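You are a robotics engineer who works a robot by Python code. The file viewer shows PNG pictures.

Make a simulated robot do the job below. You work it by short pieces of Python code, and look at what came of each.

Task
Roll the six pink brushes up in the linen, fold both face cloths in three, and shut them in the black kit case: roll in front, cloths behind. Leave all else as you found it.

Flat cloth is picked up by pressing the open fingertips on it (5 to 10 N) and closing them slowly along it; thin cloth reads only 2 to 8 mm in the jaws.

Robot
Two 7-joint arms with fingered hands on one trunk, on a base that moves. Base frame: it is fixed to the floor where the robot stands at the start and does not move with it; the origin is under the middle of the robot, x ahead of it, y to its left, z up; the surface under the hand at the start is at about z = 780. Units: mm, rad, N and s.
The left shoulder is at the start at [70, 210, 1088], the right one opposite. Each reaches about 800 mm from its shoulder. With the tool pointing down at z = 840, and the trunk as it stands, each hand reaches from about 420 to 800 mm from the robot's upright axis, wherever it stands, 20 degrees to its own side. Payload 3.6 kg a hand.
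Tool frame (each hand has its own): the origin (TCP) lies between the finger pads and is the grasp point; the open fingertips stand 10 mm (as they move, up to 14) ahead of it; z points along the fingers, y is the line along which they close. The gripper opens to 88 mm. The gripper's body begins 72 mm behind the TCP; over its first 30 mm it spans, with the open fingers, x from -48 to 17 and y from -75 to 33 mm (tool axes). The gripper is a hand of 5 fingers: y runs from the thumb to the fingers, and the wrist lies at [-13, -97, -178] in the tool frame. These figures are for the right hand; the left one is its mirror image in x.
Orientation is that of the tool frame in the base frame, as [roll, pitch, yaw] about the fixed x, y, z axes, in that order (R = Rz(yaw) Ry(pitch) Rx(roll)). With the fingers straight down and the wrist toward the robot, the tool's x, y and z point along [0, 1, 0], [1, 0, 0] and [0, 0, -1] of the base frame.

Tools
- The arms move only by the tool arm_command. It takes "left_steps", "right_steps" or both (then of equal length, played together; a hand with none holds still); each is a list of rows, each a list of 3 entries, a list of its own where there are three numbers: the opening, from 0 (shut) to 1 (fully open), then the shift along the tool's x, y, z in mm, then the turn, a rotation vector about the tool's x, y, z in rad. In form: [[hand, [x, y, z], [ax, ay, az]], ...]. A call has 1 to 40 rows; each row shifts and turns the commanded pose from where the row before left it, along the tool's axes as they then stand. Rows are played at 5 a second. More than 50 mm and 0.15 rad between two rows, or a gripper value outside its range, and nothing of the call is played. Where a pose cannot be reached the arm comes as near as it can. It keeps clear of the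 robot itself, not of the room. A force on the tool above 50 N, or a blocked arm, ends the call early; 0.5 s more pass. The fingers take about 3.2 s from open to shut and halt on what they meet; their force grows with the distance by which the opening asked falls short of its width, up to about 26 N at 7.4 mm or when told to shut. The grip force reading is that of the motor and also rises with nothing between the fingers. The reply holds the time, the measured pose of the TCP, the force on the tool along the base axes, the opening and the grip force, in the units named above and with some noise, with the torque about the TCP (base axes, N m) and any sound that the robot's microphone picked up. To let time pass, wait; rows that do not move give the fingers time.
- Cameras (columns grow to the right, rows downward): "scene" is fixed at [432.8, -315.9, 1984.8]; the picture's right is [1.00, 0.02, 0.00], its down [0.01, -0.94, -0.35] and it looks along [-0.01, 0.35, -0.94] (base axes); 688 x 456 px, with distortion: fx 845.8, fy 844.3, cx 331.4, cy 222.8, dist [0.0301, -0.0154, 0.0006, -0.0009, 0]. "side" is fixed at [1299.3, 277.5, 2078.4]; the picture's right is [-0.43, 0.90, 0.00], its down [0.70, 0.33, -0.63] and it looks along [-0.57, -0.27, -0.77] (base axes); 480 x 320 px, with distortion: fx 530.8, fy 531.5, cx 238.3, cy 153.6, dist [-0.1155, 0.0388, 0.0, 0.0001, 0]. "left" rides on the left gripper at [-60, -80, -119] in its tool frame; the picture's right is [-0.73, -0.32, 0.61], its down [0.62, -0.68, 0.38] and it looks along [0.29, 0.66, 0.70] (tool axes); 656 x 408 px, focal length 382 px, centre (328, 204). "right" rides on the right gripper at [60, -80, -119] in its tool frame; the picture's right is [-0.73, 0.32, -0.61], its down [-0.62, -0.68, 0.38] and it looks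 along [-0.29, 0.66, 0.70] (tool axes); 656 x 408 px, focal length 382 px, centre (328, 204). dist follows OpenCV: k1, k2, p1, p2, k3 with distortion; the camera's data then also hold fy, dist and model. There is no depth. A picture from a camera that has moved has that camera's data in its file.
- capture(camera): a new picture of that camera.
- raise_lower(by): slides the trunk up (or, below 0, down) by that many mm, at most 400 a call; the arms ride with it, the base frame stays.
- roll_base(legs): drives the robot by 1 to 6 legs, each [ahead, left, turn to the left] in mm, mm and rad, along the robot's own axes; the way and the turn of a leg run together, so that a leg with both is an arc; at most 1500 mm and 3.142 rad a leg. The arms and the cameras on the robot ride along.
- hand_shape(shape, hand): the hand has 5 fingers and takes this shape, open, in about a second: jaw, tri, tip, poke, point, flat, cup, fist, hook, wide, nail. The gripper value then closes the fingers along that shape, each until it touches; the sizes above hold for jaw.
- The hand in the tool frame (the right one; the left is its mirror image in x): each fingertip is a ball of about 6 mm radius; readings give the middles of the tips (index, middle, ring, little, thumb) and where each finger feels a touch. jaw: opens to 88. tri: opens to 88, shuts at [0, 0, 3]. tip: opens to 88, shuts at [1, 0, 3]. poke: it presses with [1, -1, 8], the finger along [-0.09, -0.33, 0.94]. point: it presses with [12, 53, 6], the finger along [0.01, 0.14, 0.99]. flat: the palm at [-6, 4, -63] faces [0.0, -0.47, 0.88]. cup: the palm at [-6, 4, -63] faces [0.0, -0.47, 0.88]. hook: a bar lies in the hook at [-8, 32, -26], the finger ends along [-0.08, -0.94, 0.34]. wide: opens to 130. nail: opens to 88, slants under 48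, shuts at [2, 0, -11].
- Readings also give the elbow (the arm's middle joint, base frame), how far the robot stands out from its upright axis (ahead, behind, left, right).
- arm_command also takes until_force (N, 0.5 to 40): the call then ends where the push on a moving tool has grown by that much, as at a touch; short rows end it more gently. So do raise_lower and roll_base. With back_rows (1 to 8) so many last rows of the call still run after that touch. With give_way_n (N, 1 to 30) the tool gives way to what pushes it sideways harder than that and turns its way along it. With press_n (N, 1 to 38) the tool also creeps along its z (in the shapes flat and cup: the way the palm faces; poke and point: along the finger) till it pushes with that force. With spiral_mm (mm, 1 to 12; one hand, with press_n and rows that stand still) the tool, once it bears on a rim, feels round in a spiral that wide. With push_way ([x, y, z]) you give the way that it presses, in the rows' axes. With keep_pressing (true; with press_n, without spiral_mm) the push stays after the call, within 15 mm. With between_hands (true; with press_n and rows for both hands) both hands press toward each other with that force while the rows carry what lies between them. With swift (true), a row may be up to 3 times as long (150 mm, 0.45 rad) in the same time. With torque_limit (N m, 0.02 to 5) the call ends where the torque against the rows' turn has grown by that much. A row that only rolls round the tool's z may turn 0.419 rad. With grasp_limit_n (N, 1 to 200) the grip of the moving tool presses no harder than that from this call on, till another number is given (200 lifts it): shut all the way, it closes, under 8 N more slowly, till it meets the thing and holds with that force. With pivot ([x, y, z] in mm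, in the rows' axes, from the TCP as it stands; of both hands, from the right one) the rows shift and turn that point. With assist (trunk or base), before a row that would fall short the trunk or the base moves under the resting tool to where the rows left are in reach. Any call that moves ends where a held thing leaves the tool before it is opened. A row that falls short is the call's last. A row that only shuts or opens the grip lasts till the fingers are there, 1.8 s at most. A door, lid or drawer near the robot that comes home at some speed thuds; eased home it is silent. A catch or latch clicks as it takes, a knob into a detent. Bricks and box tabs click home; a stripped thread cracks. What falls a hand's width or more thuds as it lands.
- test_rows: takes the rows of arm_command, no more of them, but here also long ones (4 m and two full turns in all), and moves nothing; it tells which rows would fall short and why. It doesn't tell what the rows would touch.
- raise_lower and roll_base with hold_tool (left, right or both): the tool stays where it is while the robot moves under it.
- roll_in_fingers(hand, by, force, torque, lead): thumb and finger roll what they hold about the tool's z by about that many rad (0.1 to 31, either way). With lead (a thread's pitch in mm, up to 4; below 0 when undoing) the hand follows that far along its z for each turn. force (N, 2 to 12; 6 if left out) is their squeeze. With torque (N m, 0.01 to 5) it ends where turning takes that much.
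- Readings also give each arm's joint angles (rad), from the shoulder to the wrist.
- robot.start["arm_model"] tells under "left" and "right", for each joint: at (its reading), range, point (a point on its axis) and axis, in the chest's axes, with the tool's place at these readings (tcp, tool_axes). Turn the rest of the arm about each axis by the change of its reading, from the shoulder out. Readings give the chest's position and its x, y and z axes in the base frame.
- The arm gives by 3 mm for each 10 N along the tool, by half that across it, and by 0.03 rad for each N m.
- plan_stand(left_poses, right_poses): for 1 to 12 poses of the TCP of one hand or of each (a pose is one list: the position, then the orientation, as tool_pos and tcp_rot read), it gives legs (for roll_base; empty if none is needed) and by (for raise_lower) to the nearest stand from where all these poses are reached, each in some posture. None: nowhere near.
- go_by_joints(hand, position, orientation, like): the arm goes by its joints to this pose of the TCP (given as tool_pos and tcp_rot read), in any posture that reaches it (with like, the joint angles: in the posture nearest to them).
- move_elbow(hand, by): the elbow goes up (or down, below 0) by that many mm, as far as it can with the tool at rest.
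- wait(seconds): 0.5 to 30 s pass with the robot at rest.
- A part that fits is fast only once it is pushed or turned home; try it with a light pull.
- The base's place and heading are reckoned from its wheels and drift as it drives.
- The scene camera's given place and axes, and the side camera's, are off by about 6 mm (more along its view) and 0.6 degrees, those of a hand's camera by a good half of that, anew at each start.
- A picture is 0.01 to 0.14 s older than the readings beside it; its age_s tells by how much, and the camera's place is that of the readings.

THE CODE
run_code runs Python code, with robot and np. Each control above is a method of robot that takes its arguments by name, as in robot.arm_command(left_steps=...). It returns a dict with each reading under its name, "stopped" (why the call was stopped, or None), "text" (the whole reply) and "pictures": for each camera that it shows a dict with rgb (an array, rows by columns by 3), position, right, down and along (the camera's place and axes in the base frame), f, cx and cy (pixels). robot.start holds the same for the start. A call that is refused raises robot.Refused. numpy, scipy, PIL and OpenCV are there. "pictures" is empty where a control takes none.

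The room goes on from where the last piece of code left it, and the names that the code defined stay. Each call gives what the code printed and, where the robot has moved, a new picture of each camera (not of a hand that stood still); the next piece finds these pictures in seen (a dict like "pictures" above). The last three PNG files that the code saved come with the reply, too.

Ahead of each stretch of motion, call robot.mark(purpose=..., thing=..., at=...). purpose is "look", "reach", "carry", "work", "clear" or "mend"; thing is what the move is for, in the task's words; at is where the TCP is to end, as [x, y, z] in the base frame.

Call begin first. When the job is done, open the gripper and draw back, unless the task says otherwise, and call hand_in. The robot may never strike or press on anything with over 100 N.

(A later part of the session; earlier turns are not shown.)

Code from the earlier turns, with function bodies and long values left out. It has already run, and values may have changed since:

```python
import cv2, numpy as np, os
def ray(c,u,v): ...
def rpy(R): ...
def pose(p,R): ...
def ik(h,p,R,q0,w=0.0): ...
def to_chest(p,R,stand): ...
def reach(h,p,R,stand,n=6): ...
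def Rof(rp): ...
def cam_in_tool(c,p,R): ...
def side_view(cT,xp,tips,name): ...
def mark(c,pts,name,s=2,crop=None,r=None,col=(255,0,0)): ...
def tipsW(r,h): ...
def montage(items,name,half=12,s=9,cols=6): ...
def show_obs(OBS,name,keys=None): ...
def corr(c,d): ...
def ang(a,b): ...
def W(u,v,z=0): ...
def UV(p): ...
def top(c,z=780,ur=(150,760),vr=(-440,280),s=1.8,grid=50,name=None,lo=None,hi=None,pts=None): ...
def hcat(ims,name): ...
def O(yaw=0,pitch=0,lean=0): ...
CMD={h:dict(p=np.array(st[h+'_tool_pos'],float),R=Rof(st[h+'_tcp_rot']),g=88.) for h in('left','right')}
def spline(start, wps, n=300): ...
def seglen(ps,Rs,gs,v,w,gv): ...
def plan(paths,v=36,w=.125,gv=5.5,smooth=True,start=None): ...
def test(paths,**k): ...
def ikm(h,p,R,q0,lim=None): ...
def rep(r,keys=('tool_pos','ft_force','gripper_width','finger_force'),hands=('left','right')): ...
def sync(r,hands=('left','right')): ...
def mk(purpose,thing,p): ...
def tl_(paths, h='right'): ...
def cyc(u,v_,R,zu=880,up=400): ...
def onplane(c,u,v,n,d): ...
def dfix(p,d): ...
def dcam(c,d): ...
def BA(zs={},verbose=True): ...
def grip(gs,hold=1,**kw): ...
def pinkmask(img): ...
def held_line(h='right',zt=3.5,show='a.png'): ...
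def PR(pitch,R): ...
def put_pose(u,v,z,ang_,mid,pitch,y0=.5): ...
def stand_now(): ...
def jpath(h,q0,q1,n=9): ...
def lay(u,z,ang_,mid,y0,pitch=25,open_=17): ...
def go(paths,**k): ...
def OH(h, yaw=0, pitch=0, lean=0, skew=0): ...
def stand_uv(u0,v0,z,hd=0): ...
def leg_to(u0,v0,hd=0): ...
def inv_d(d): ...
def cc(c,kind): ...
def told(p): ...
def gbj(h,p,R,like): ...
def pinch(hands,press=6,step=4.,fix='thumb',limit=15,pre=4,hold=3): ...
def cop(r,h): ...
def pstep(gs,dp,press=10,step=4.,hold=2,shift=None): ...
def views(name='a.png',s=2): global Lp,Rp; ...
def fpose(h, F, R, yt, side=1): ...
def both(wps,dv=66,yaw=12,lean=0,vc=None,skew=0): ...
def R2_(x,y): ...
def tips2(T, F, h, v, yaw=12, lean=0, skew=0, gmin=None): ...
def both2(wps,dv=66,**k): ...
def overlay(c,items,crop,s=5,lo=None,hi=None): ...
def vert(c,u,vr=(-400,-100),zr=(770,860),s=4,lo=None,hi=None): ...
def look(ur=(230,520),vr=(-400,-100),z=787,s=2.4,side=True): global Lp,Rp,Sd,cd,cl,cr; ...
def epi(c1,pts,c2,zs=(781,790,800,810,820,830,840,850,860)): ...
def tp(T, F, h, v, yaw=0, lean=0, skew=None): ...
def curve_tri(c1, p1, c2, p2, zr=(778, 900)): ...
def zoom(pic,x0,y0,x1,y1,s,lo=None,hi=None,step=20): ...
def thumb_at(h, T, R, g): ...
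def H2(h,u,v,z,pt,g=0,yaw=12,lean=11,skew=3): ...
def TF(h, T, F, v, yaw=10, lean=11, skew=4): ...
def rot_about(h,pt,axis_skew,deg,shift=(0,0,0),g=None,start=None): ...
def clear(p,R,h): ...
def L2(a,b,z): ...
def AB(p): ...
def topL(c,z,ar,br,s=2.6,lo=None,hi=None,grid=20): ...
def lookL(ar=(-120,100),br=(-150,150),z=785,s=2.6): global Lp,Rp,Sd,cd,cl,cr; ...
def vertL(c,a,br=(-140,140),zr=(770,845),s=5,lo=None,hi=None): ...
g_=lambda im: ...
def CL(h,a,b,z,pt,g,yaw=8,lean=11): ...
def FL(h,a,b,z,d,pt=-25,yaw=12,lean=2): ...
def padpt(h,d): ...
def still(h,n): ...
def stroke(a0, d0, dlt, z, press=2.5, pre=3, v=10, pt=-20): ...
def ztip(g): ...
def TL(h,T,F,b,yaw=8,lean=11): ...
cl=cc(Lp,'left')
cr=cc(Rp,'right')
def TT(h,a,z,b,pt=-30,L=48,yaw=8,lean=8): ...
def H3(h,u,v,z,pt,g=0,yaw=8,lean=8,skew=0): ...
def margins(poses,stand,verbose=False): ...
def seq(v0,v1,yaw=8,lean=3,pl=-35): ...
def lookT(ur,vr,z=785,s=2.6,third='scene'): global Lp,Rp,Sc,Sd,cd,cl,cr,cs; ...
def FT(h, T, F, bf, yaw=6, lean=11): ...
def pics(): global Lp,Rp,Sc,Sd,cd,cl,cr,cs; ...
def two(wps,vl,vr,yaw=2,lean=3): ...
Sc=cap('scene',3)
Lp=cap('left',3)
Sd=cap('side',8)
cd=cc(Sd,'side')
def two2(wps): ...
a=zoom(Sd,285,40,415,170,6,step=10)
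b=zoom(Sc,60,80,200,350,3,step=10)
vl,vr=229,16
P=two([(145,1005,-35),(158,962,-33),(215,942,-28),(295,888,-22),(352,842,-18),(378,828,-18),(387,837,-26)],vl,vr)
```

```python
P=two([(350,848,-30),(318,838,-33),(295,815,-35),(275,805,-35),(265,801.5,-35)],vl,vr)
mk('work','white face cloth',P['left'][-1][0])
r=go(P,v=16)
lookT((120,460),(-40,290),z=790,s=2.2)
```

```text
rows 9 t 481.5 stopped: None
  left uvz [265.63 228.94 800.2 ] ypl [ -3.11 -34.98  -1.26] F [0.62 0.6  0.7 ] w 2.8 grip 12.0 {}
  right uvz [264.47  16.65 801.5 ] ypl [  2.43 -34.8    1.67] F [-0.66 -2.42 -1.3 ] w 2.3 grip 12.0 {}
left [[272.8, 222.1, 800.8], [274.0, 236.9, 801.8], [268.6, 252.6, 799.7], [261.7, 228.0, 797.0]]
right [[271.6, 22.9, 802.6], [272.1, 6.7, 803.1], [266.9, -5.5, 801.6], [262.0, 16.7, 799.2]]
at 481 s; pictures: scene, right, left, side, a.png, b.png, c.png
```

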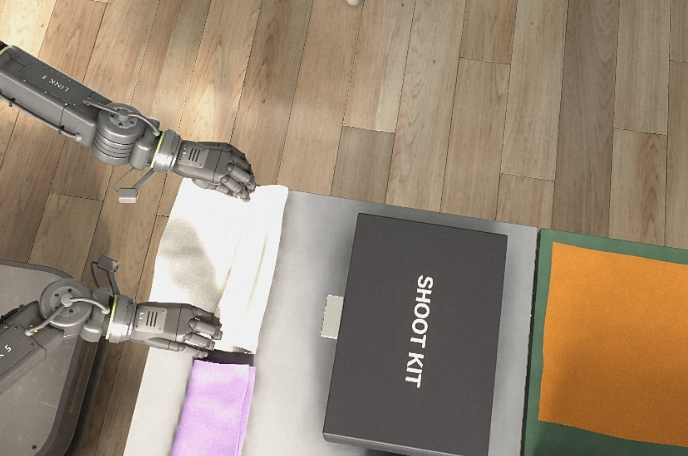

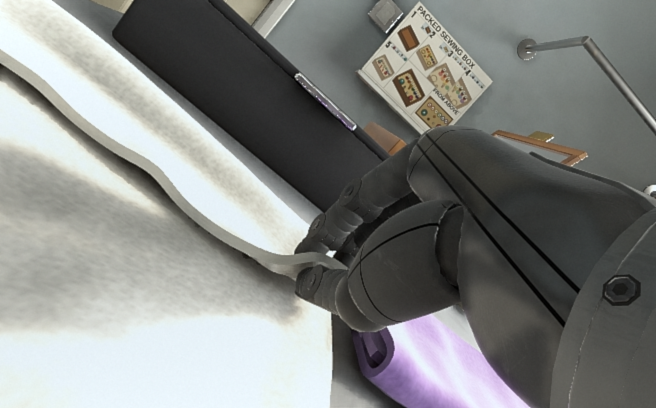

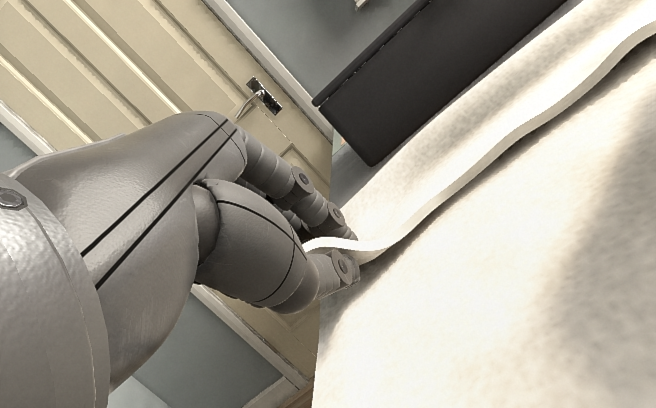

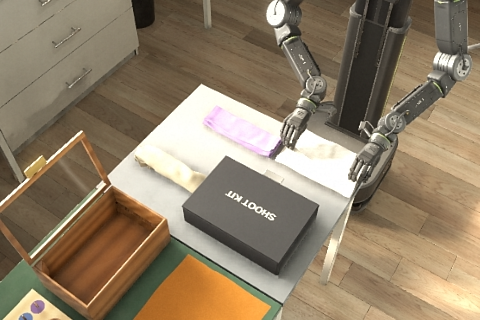

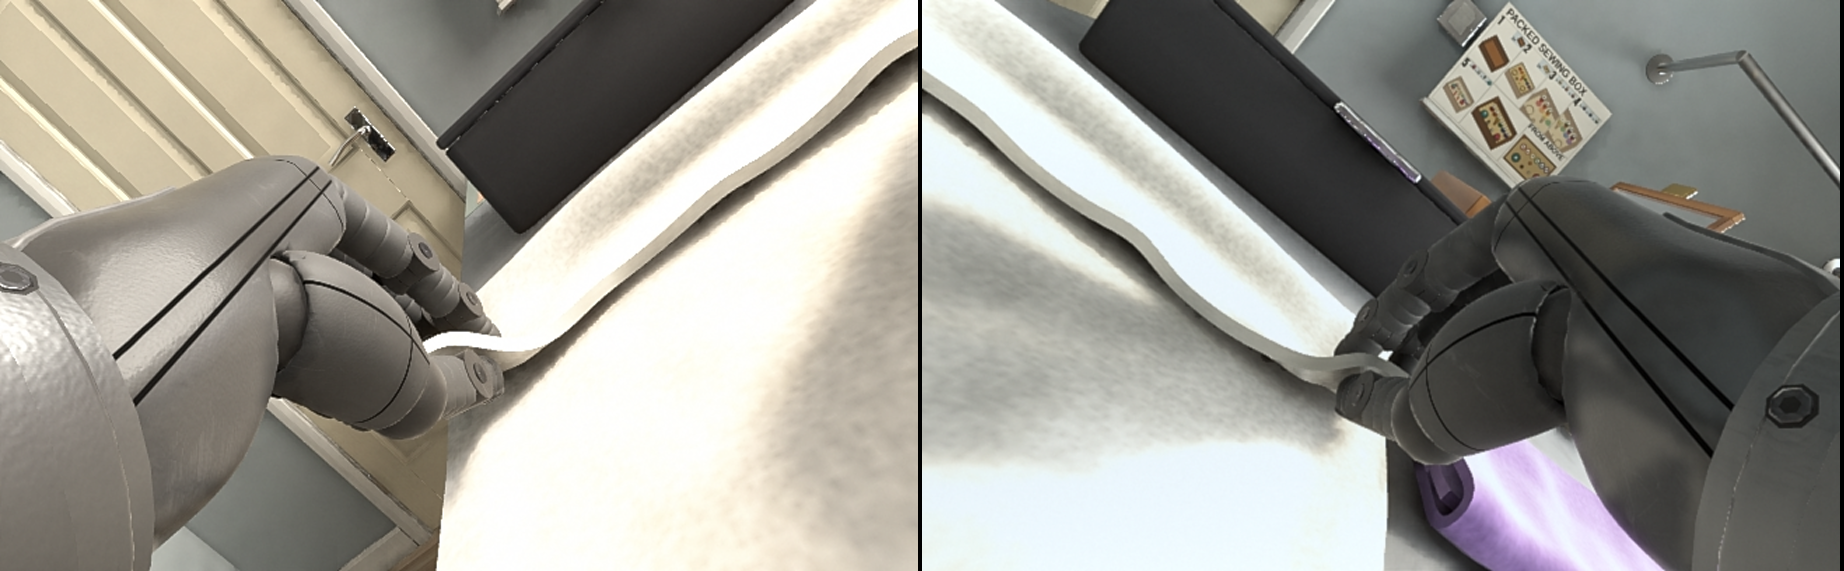

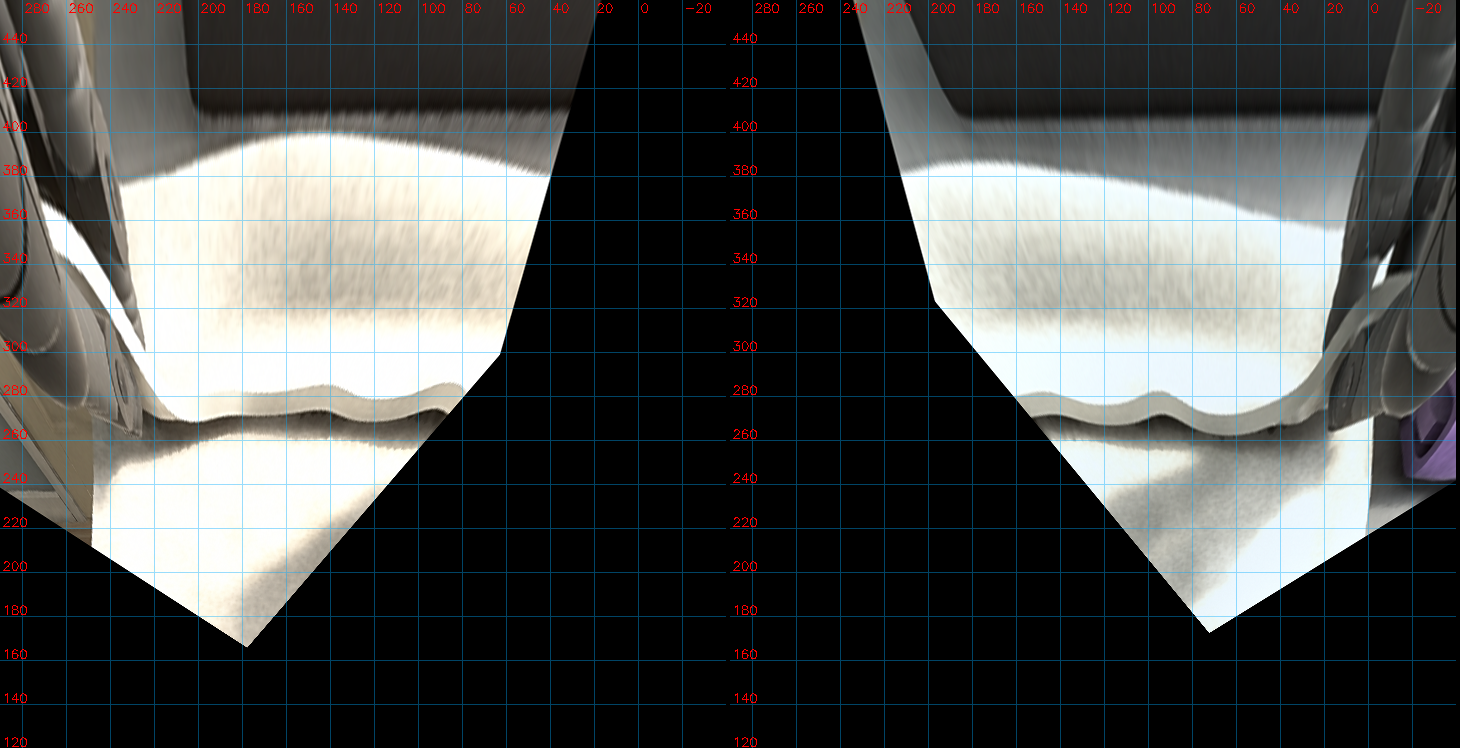

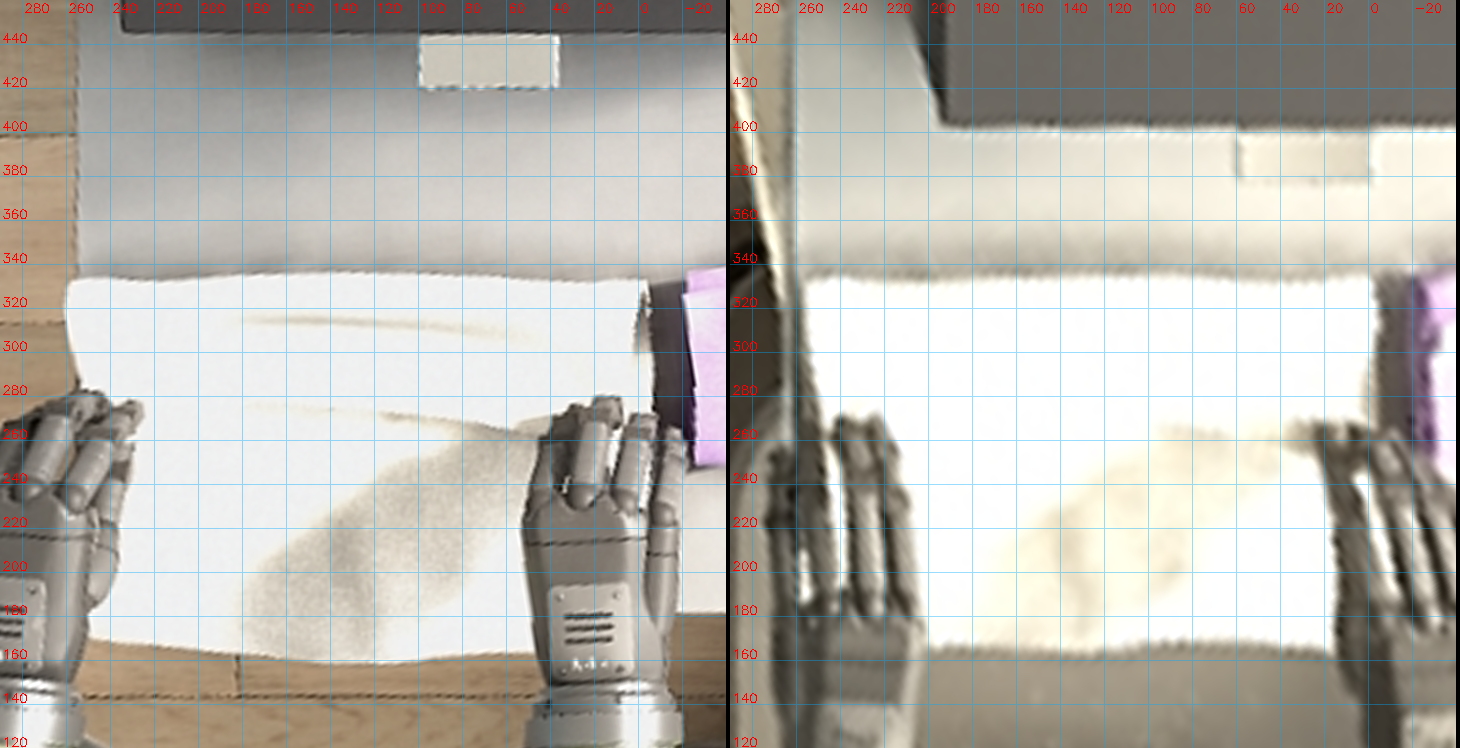

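```python
P=two([(256,801.5,-35,0,{'dl':-2})],vl,vr)
r=go(P,v=10)
P=two([(253,803,-35,14,{'dl':-2}),(238,808,-35,24),(208,828,-35,30),(170,826,-38,36)],vl,vr)
vl2,vr2=240,20
P['left'].append(FT('left',(150,790),(186,819),vl2,6,8));P['right'].append(FT('right',(148,790),(182,821),vr2,6,8))
mk('clear','white face cloth',P['left'][-1][0])
try: r=go(P,v=18)
except RuntimeError as e: print(e)
lookT((120,400),(-40,290),z=785,s=2.2)
```

```text
rows 2 t 482.4 stopped: None
  left uvz [254.6  229.05 799.8 ] ypl [ -3.   -34.98  -1.26] F [0.32 0.55 0.5 ] w 2.8 grip 11.7 {}
  right uvz [255.94  16.22 801.7 ] ypl [  2.41 -34.92   1.61] F [ 0.18 -2.6  -1.2 ] w 2.3 grip 12.6 {}
rows 10 t 485.1 stopped: None
  left uvz [166.74 243.22 804.9 ] ypl [ -8.1 -38.5  -3. ] F [ 0.31 -0.06  1.1 ] w 35.0 grip 0.1 {}
  right uvz [162.58  17.45 808.  ] ypl [  7.99 -42.     2.7 ] F [-0.87 -3.76 -1.2 ] w 35.2 grip 0.0 {}
left [[185.6, 234.8, 817.0], [188.6, 248.5, 817.2], [190.1, 262.8, 818.7], [149.1, 245.1, 788.9]]
right [[180.6, 25.9, 821.6], [182.4, 11.5, 821.4], [184.4, -2.3, 822.8], [146.9, 14.7, 789.9]]
at 485 s; pictures: scene, right, left, side, a.png, b.png, c.png
```

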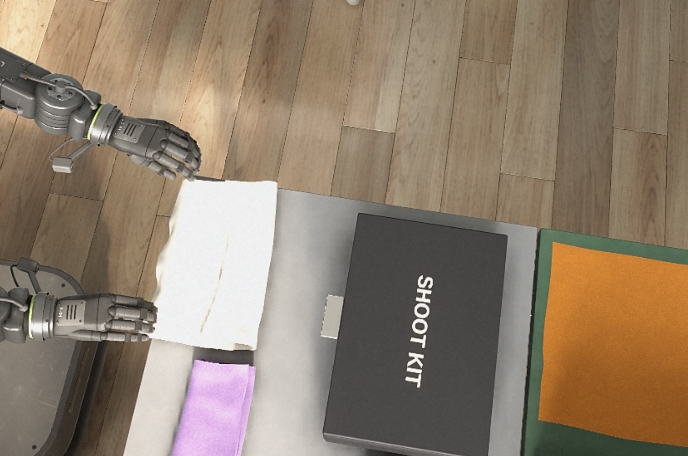

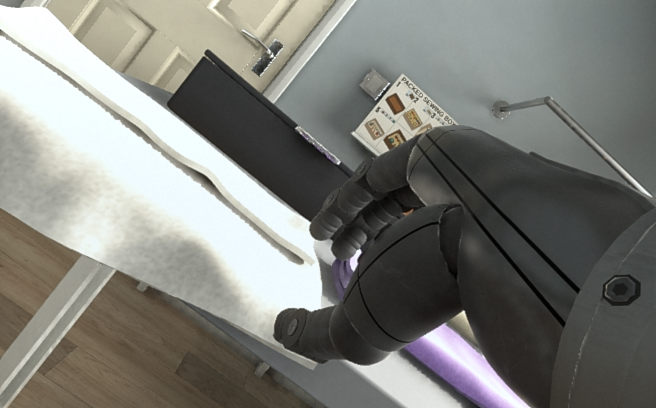

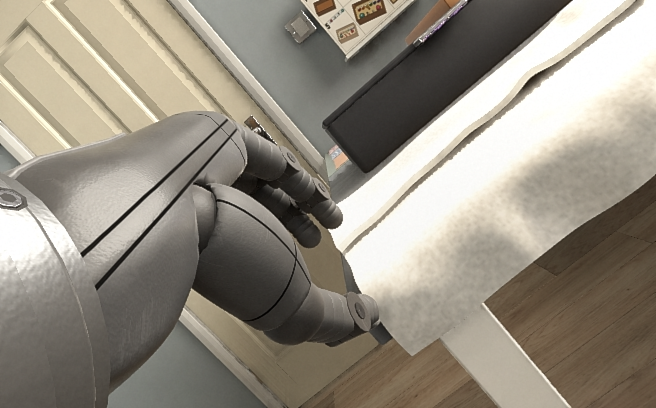

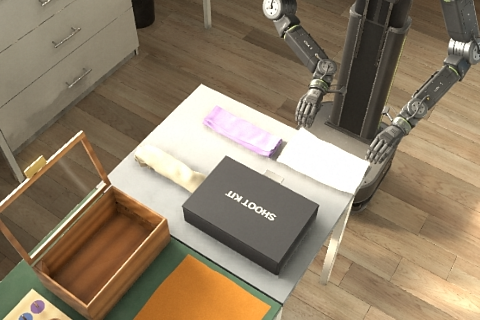

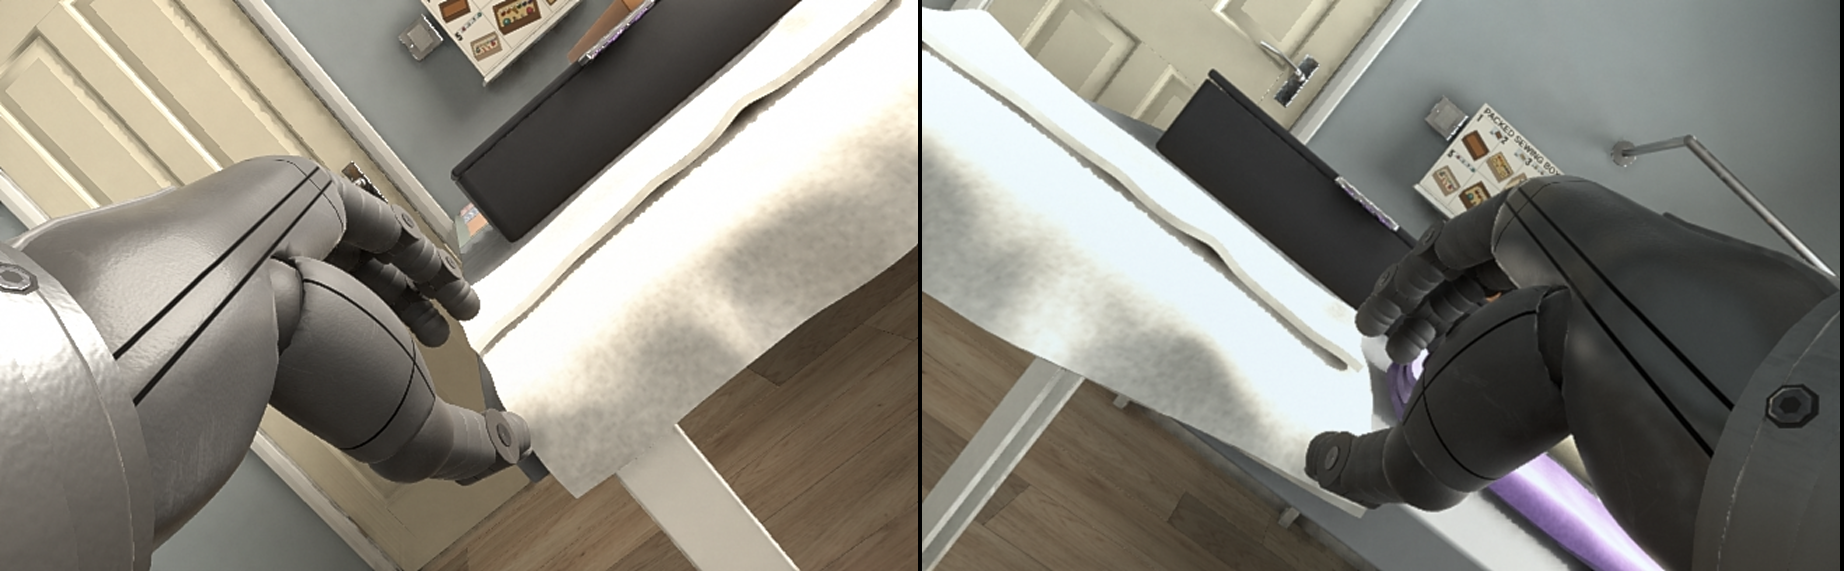

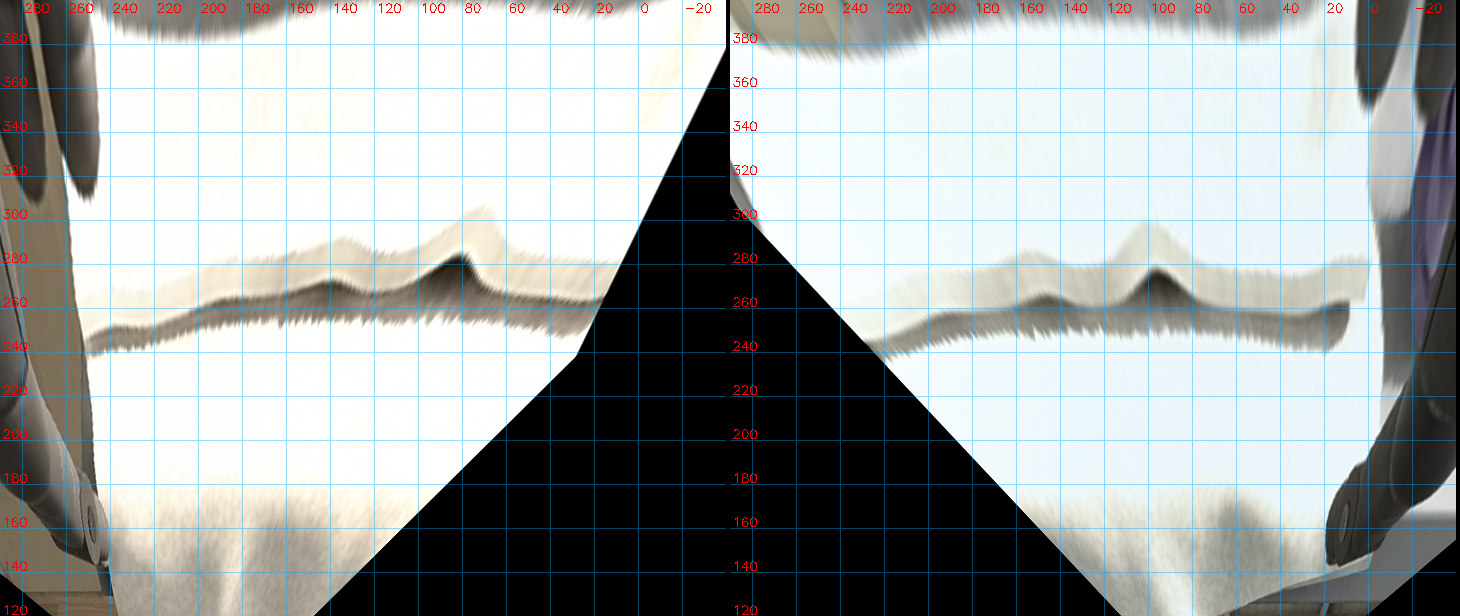

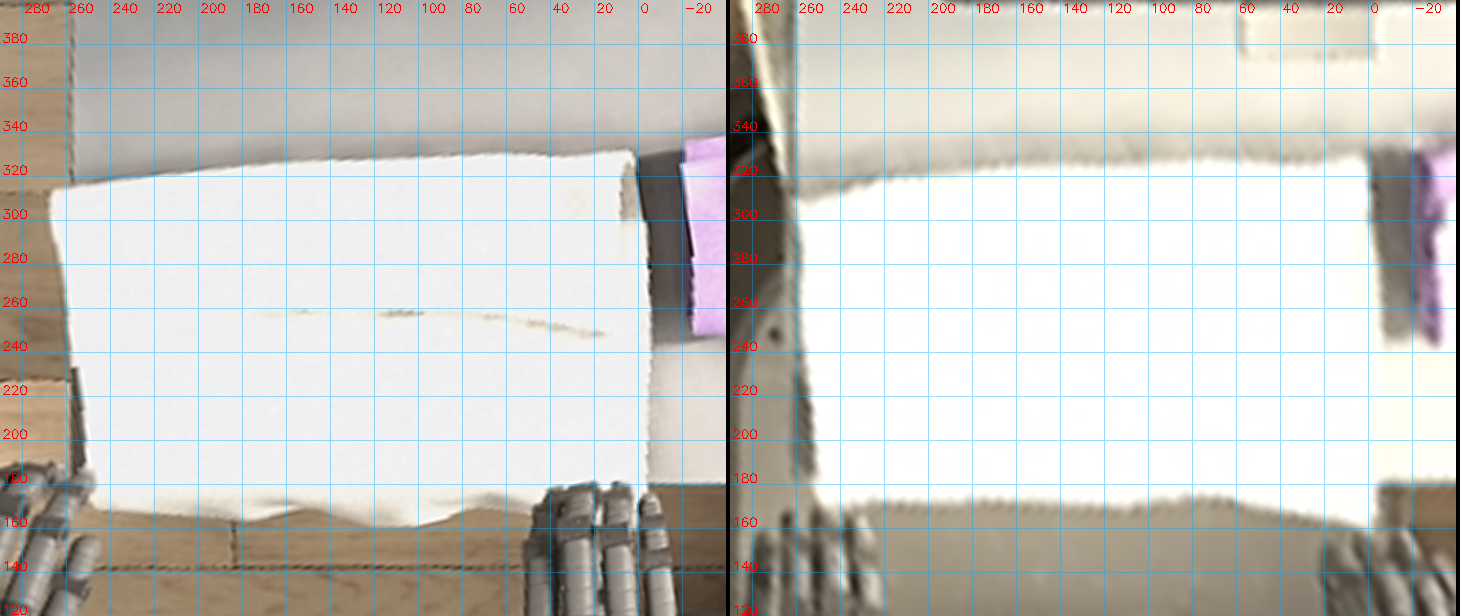

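```python
def onu(c,x,y,u):
    w=ray(c,x,y);p=c['position'];a=np.array(UV(p));b=np.array(UV(p+w))-a
    return a+b*(u-a[0])/b[0]
for u in(160,165,170,175): print(u,onu(cl,412,355,u).round(1),onu(cr,315,368,u).round(1), onu(cl,470,306,u).round(1),onu(cl,560,250,u).round(1))
hcat([vert(cl,168,(100,280),(730,830),4),vert(cr,165,(-30,150),(730,830),4)],'a.png')
hcat([zoom(Sc,140,165,230,360,4,step=10),zoom(Lp,320,220,520,380,4)],'b.png')
```

```text
160 [160.  244.1 756. ] [160.   -7.4 777.6] [160.  212.6 757.7] [160.  171.1 753.3]
165 [165.  245.1 752.7] [165.   -9.3 775.2] [165.  212.6 754.5] [165.  169.6 749.9]
170 [170.  246.2 749.5] [170.  -11.3 772.8] [170.  212.5 751.3] [170.  168.2 746.6]
175 [175.  247.3 746.2] [175.  -13.2 770.5] [175.  212.5 748.1] [175.  166.7 743.2]
at 485 s; pictures: a.png, b.png
```

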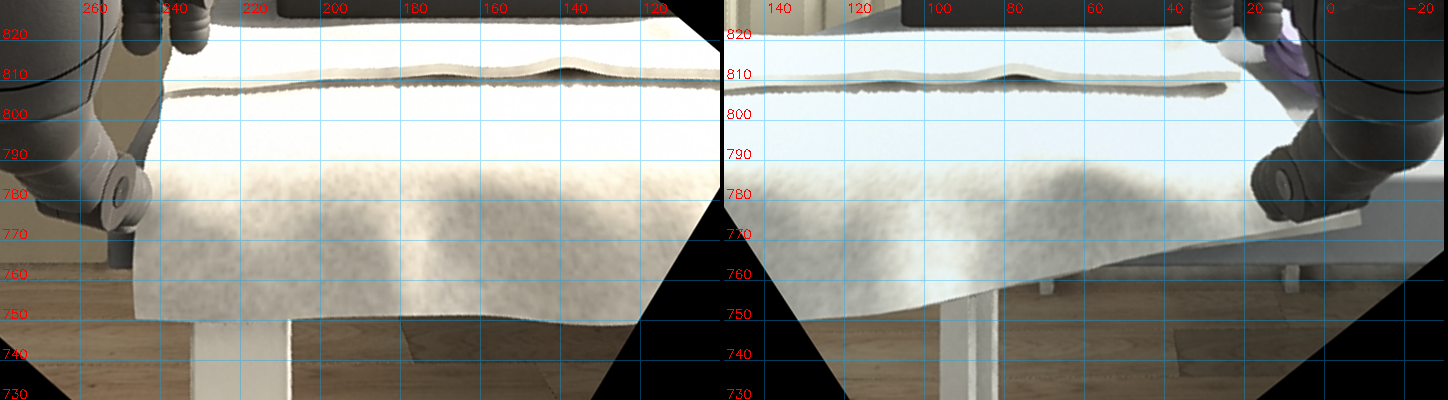

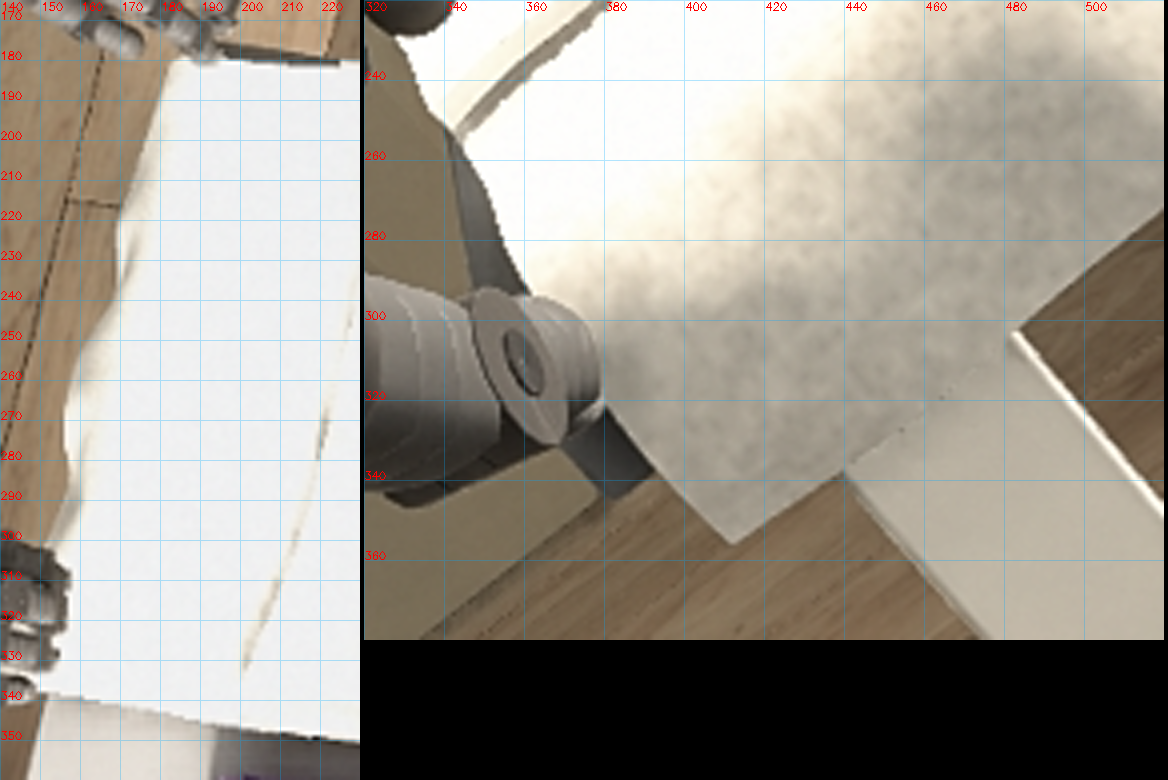

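```python
P={'left':[TT('left',u,z,v,-36,47,6,6) for u,z,v in [(165,806,236),(215,815,217),(254,807,207),(262,793.8,205)]]}
mk('mend','white face cloth',TT('left',280,794,205,-36,47,6,6)[0])
P['left'].append(TT('left',280,793.8,205,-36,47,6,6))
r=go(P,v=[22,26,22,9,7])
lookT((120,400),(-40,290),z=785,s=2.2)
hcat([vert(cr,165,(-30,280),(730,830),4)],'b.png')
```

```text
rows 10 t 487.5 stopped: None
  left uvz [296.87 202.58 808.9 ] ypl [ -7.71 -35.89  -1.7 ] F [-1.11  0.65  2.7 ] w 35.0 grip 0.1 {}
left [[317.2, 194.6, 820.4], [319.1, 208.1, 820.4], [320.4, 222.3, 822.2], [279.2, 204.5, 793.1]]
right [[180.6, 25.6, 821.6], [182.5, 11.2, 821.4], [184.5, -2.6, 822.8], [147.0, 14.4, 789.9]]
at 488 s; pictures: scene, left, side, a.png, c.png, b.png
```

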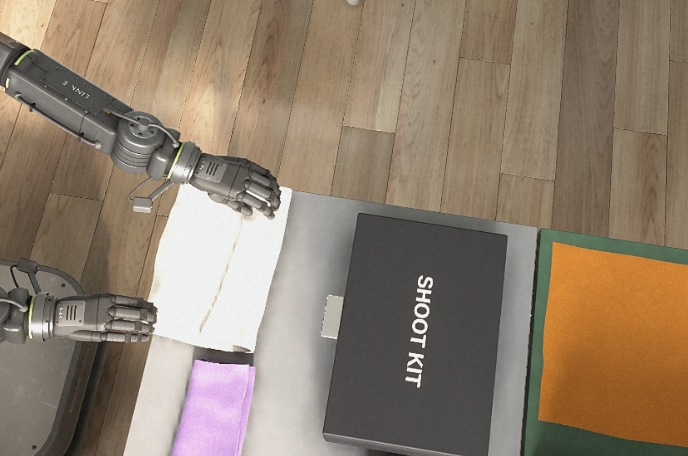

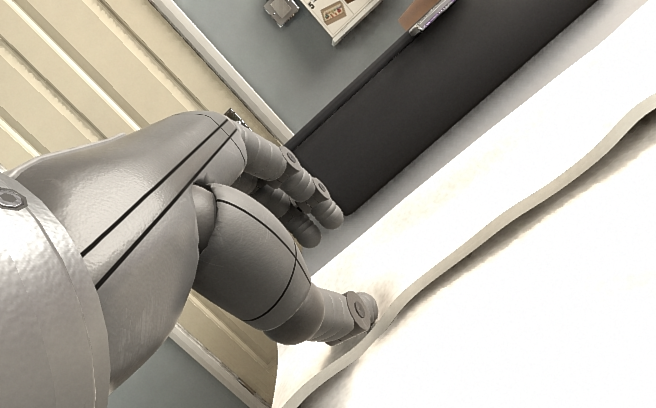

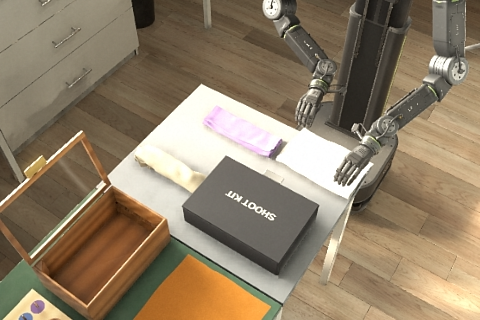

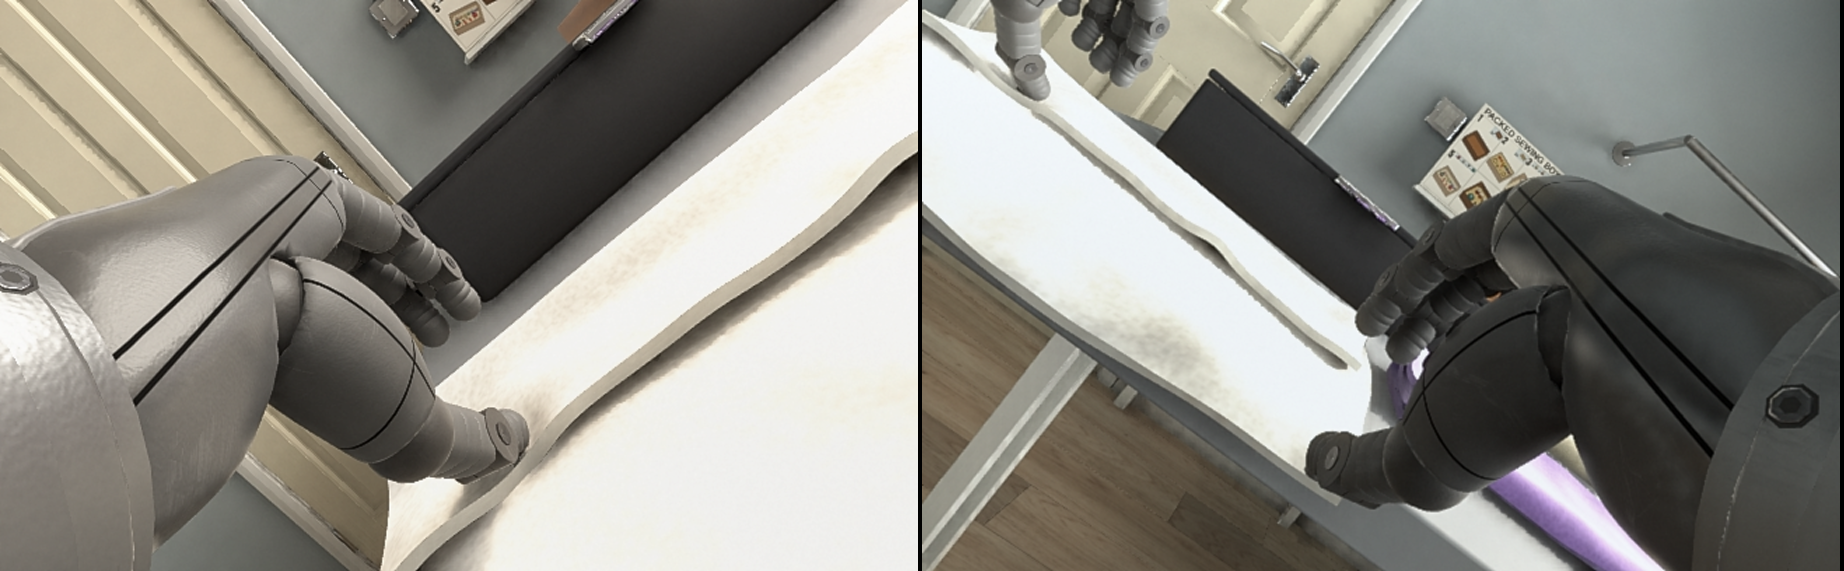

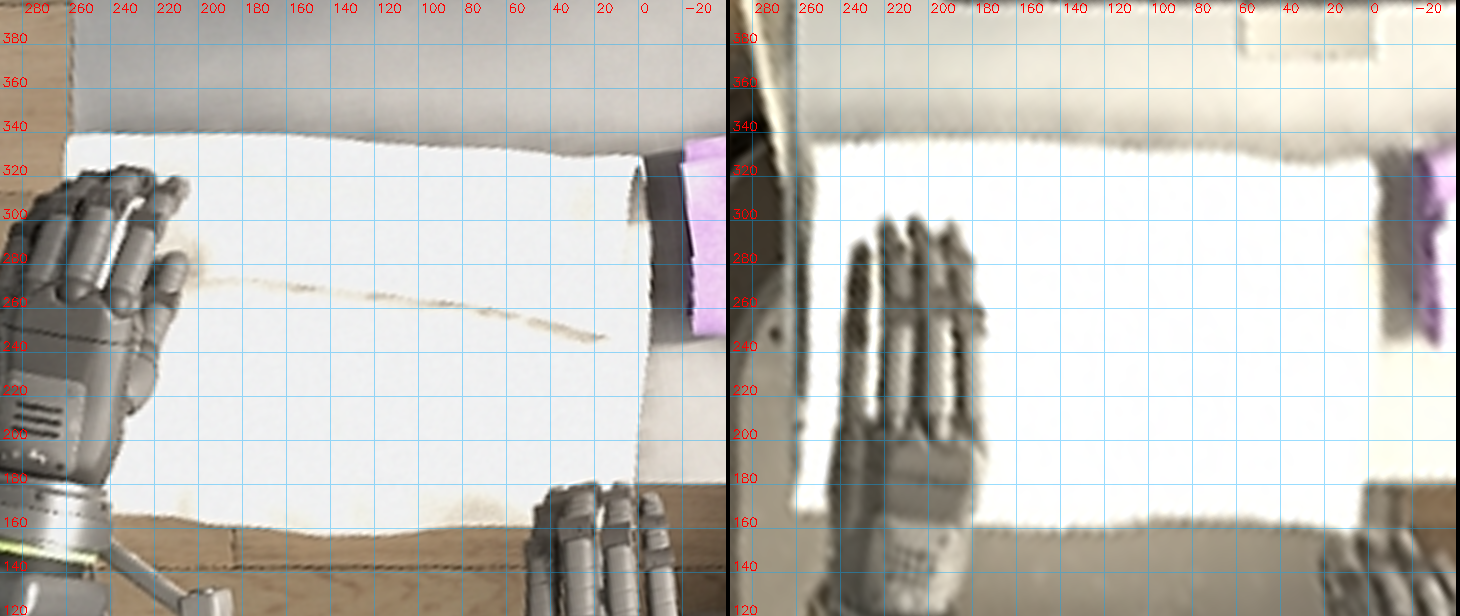

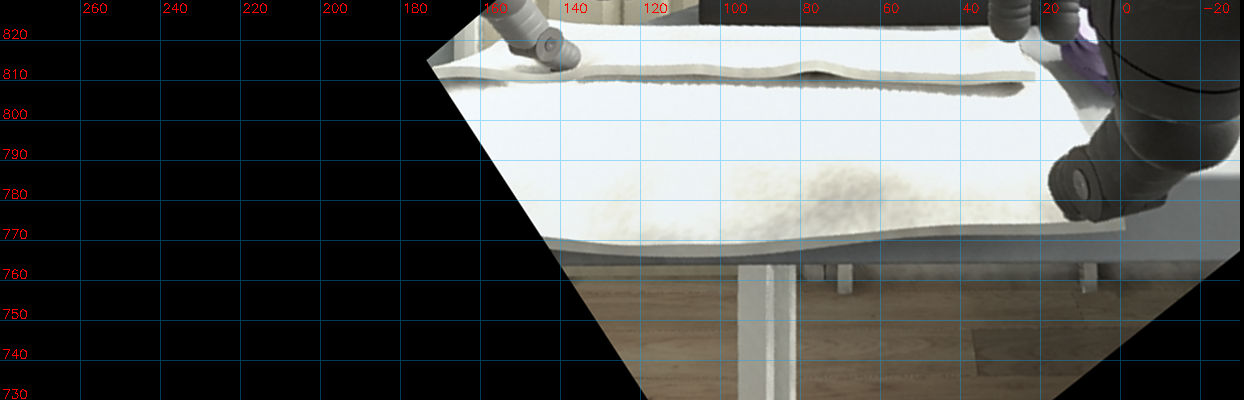

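```python
vl2,vr2=240,21
PL=[TT('left',u,z,v,-36,47,6,6) for u,z,v in [(277,805,206),(215,812,226),(162,803,241)]]
PL+=[FT('left',T,F,vl2,6,l) for T,F,l in [((150,788),(186,817),8),((152,769),(186.5,797),10),((161,768),(186.5,790.4),11),((161,768),(181.5,790.2),11)]]
r0=(CMD['right']['p'],CMD['right']['R'],CMD['right']['g'])
PR_=[r0,r0,r0]+[FT('right',T,F,vr2,6,l) for T,F,l in [((146,782),(182,813),8),((146,763),(181,795),10),((153,763),(180.5,790.6),11),((159,765),(180.5,790.4),11)]]
mk('reach','white face cloth',PL[-1][0])
r=go({'left':PL,'right':PR_},v=[14,26,24,16,12,9,8])
lookT((120,400),(-40,290),z=785,s=2.2)
```

```text
rows 12 t 490.5 stopped: None
  left uvz [169.35 242.59 780.2 ] ypl [ -9.1  -46.91  -4.87] F [0.98 0.24 2.3 ] w 19.6 grip 0.1 {}
  right uvz [166.47  19.23 780.2 ] ypl [  9.21 -49.12   4.12] F [-0.13 -4.67 -1.2 ] w 21.6 grip 4.0 {}
left [[182.2, 235.5, 790.0], [185.4, 248.9, 789.9], [182.8, 263.7, 788.6], [161.9, 243.3, 769.3]]
right [[178.0, 26.6, 790.7], [182.2, 12.1, 790.4], [180.6, -1.3, 789.5], [159.1, 19.0, 768.8]]
at 491 s; pictures: scene, right, left, side, a.png, b.png, c.png
```

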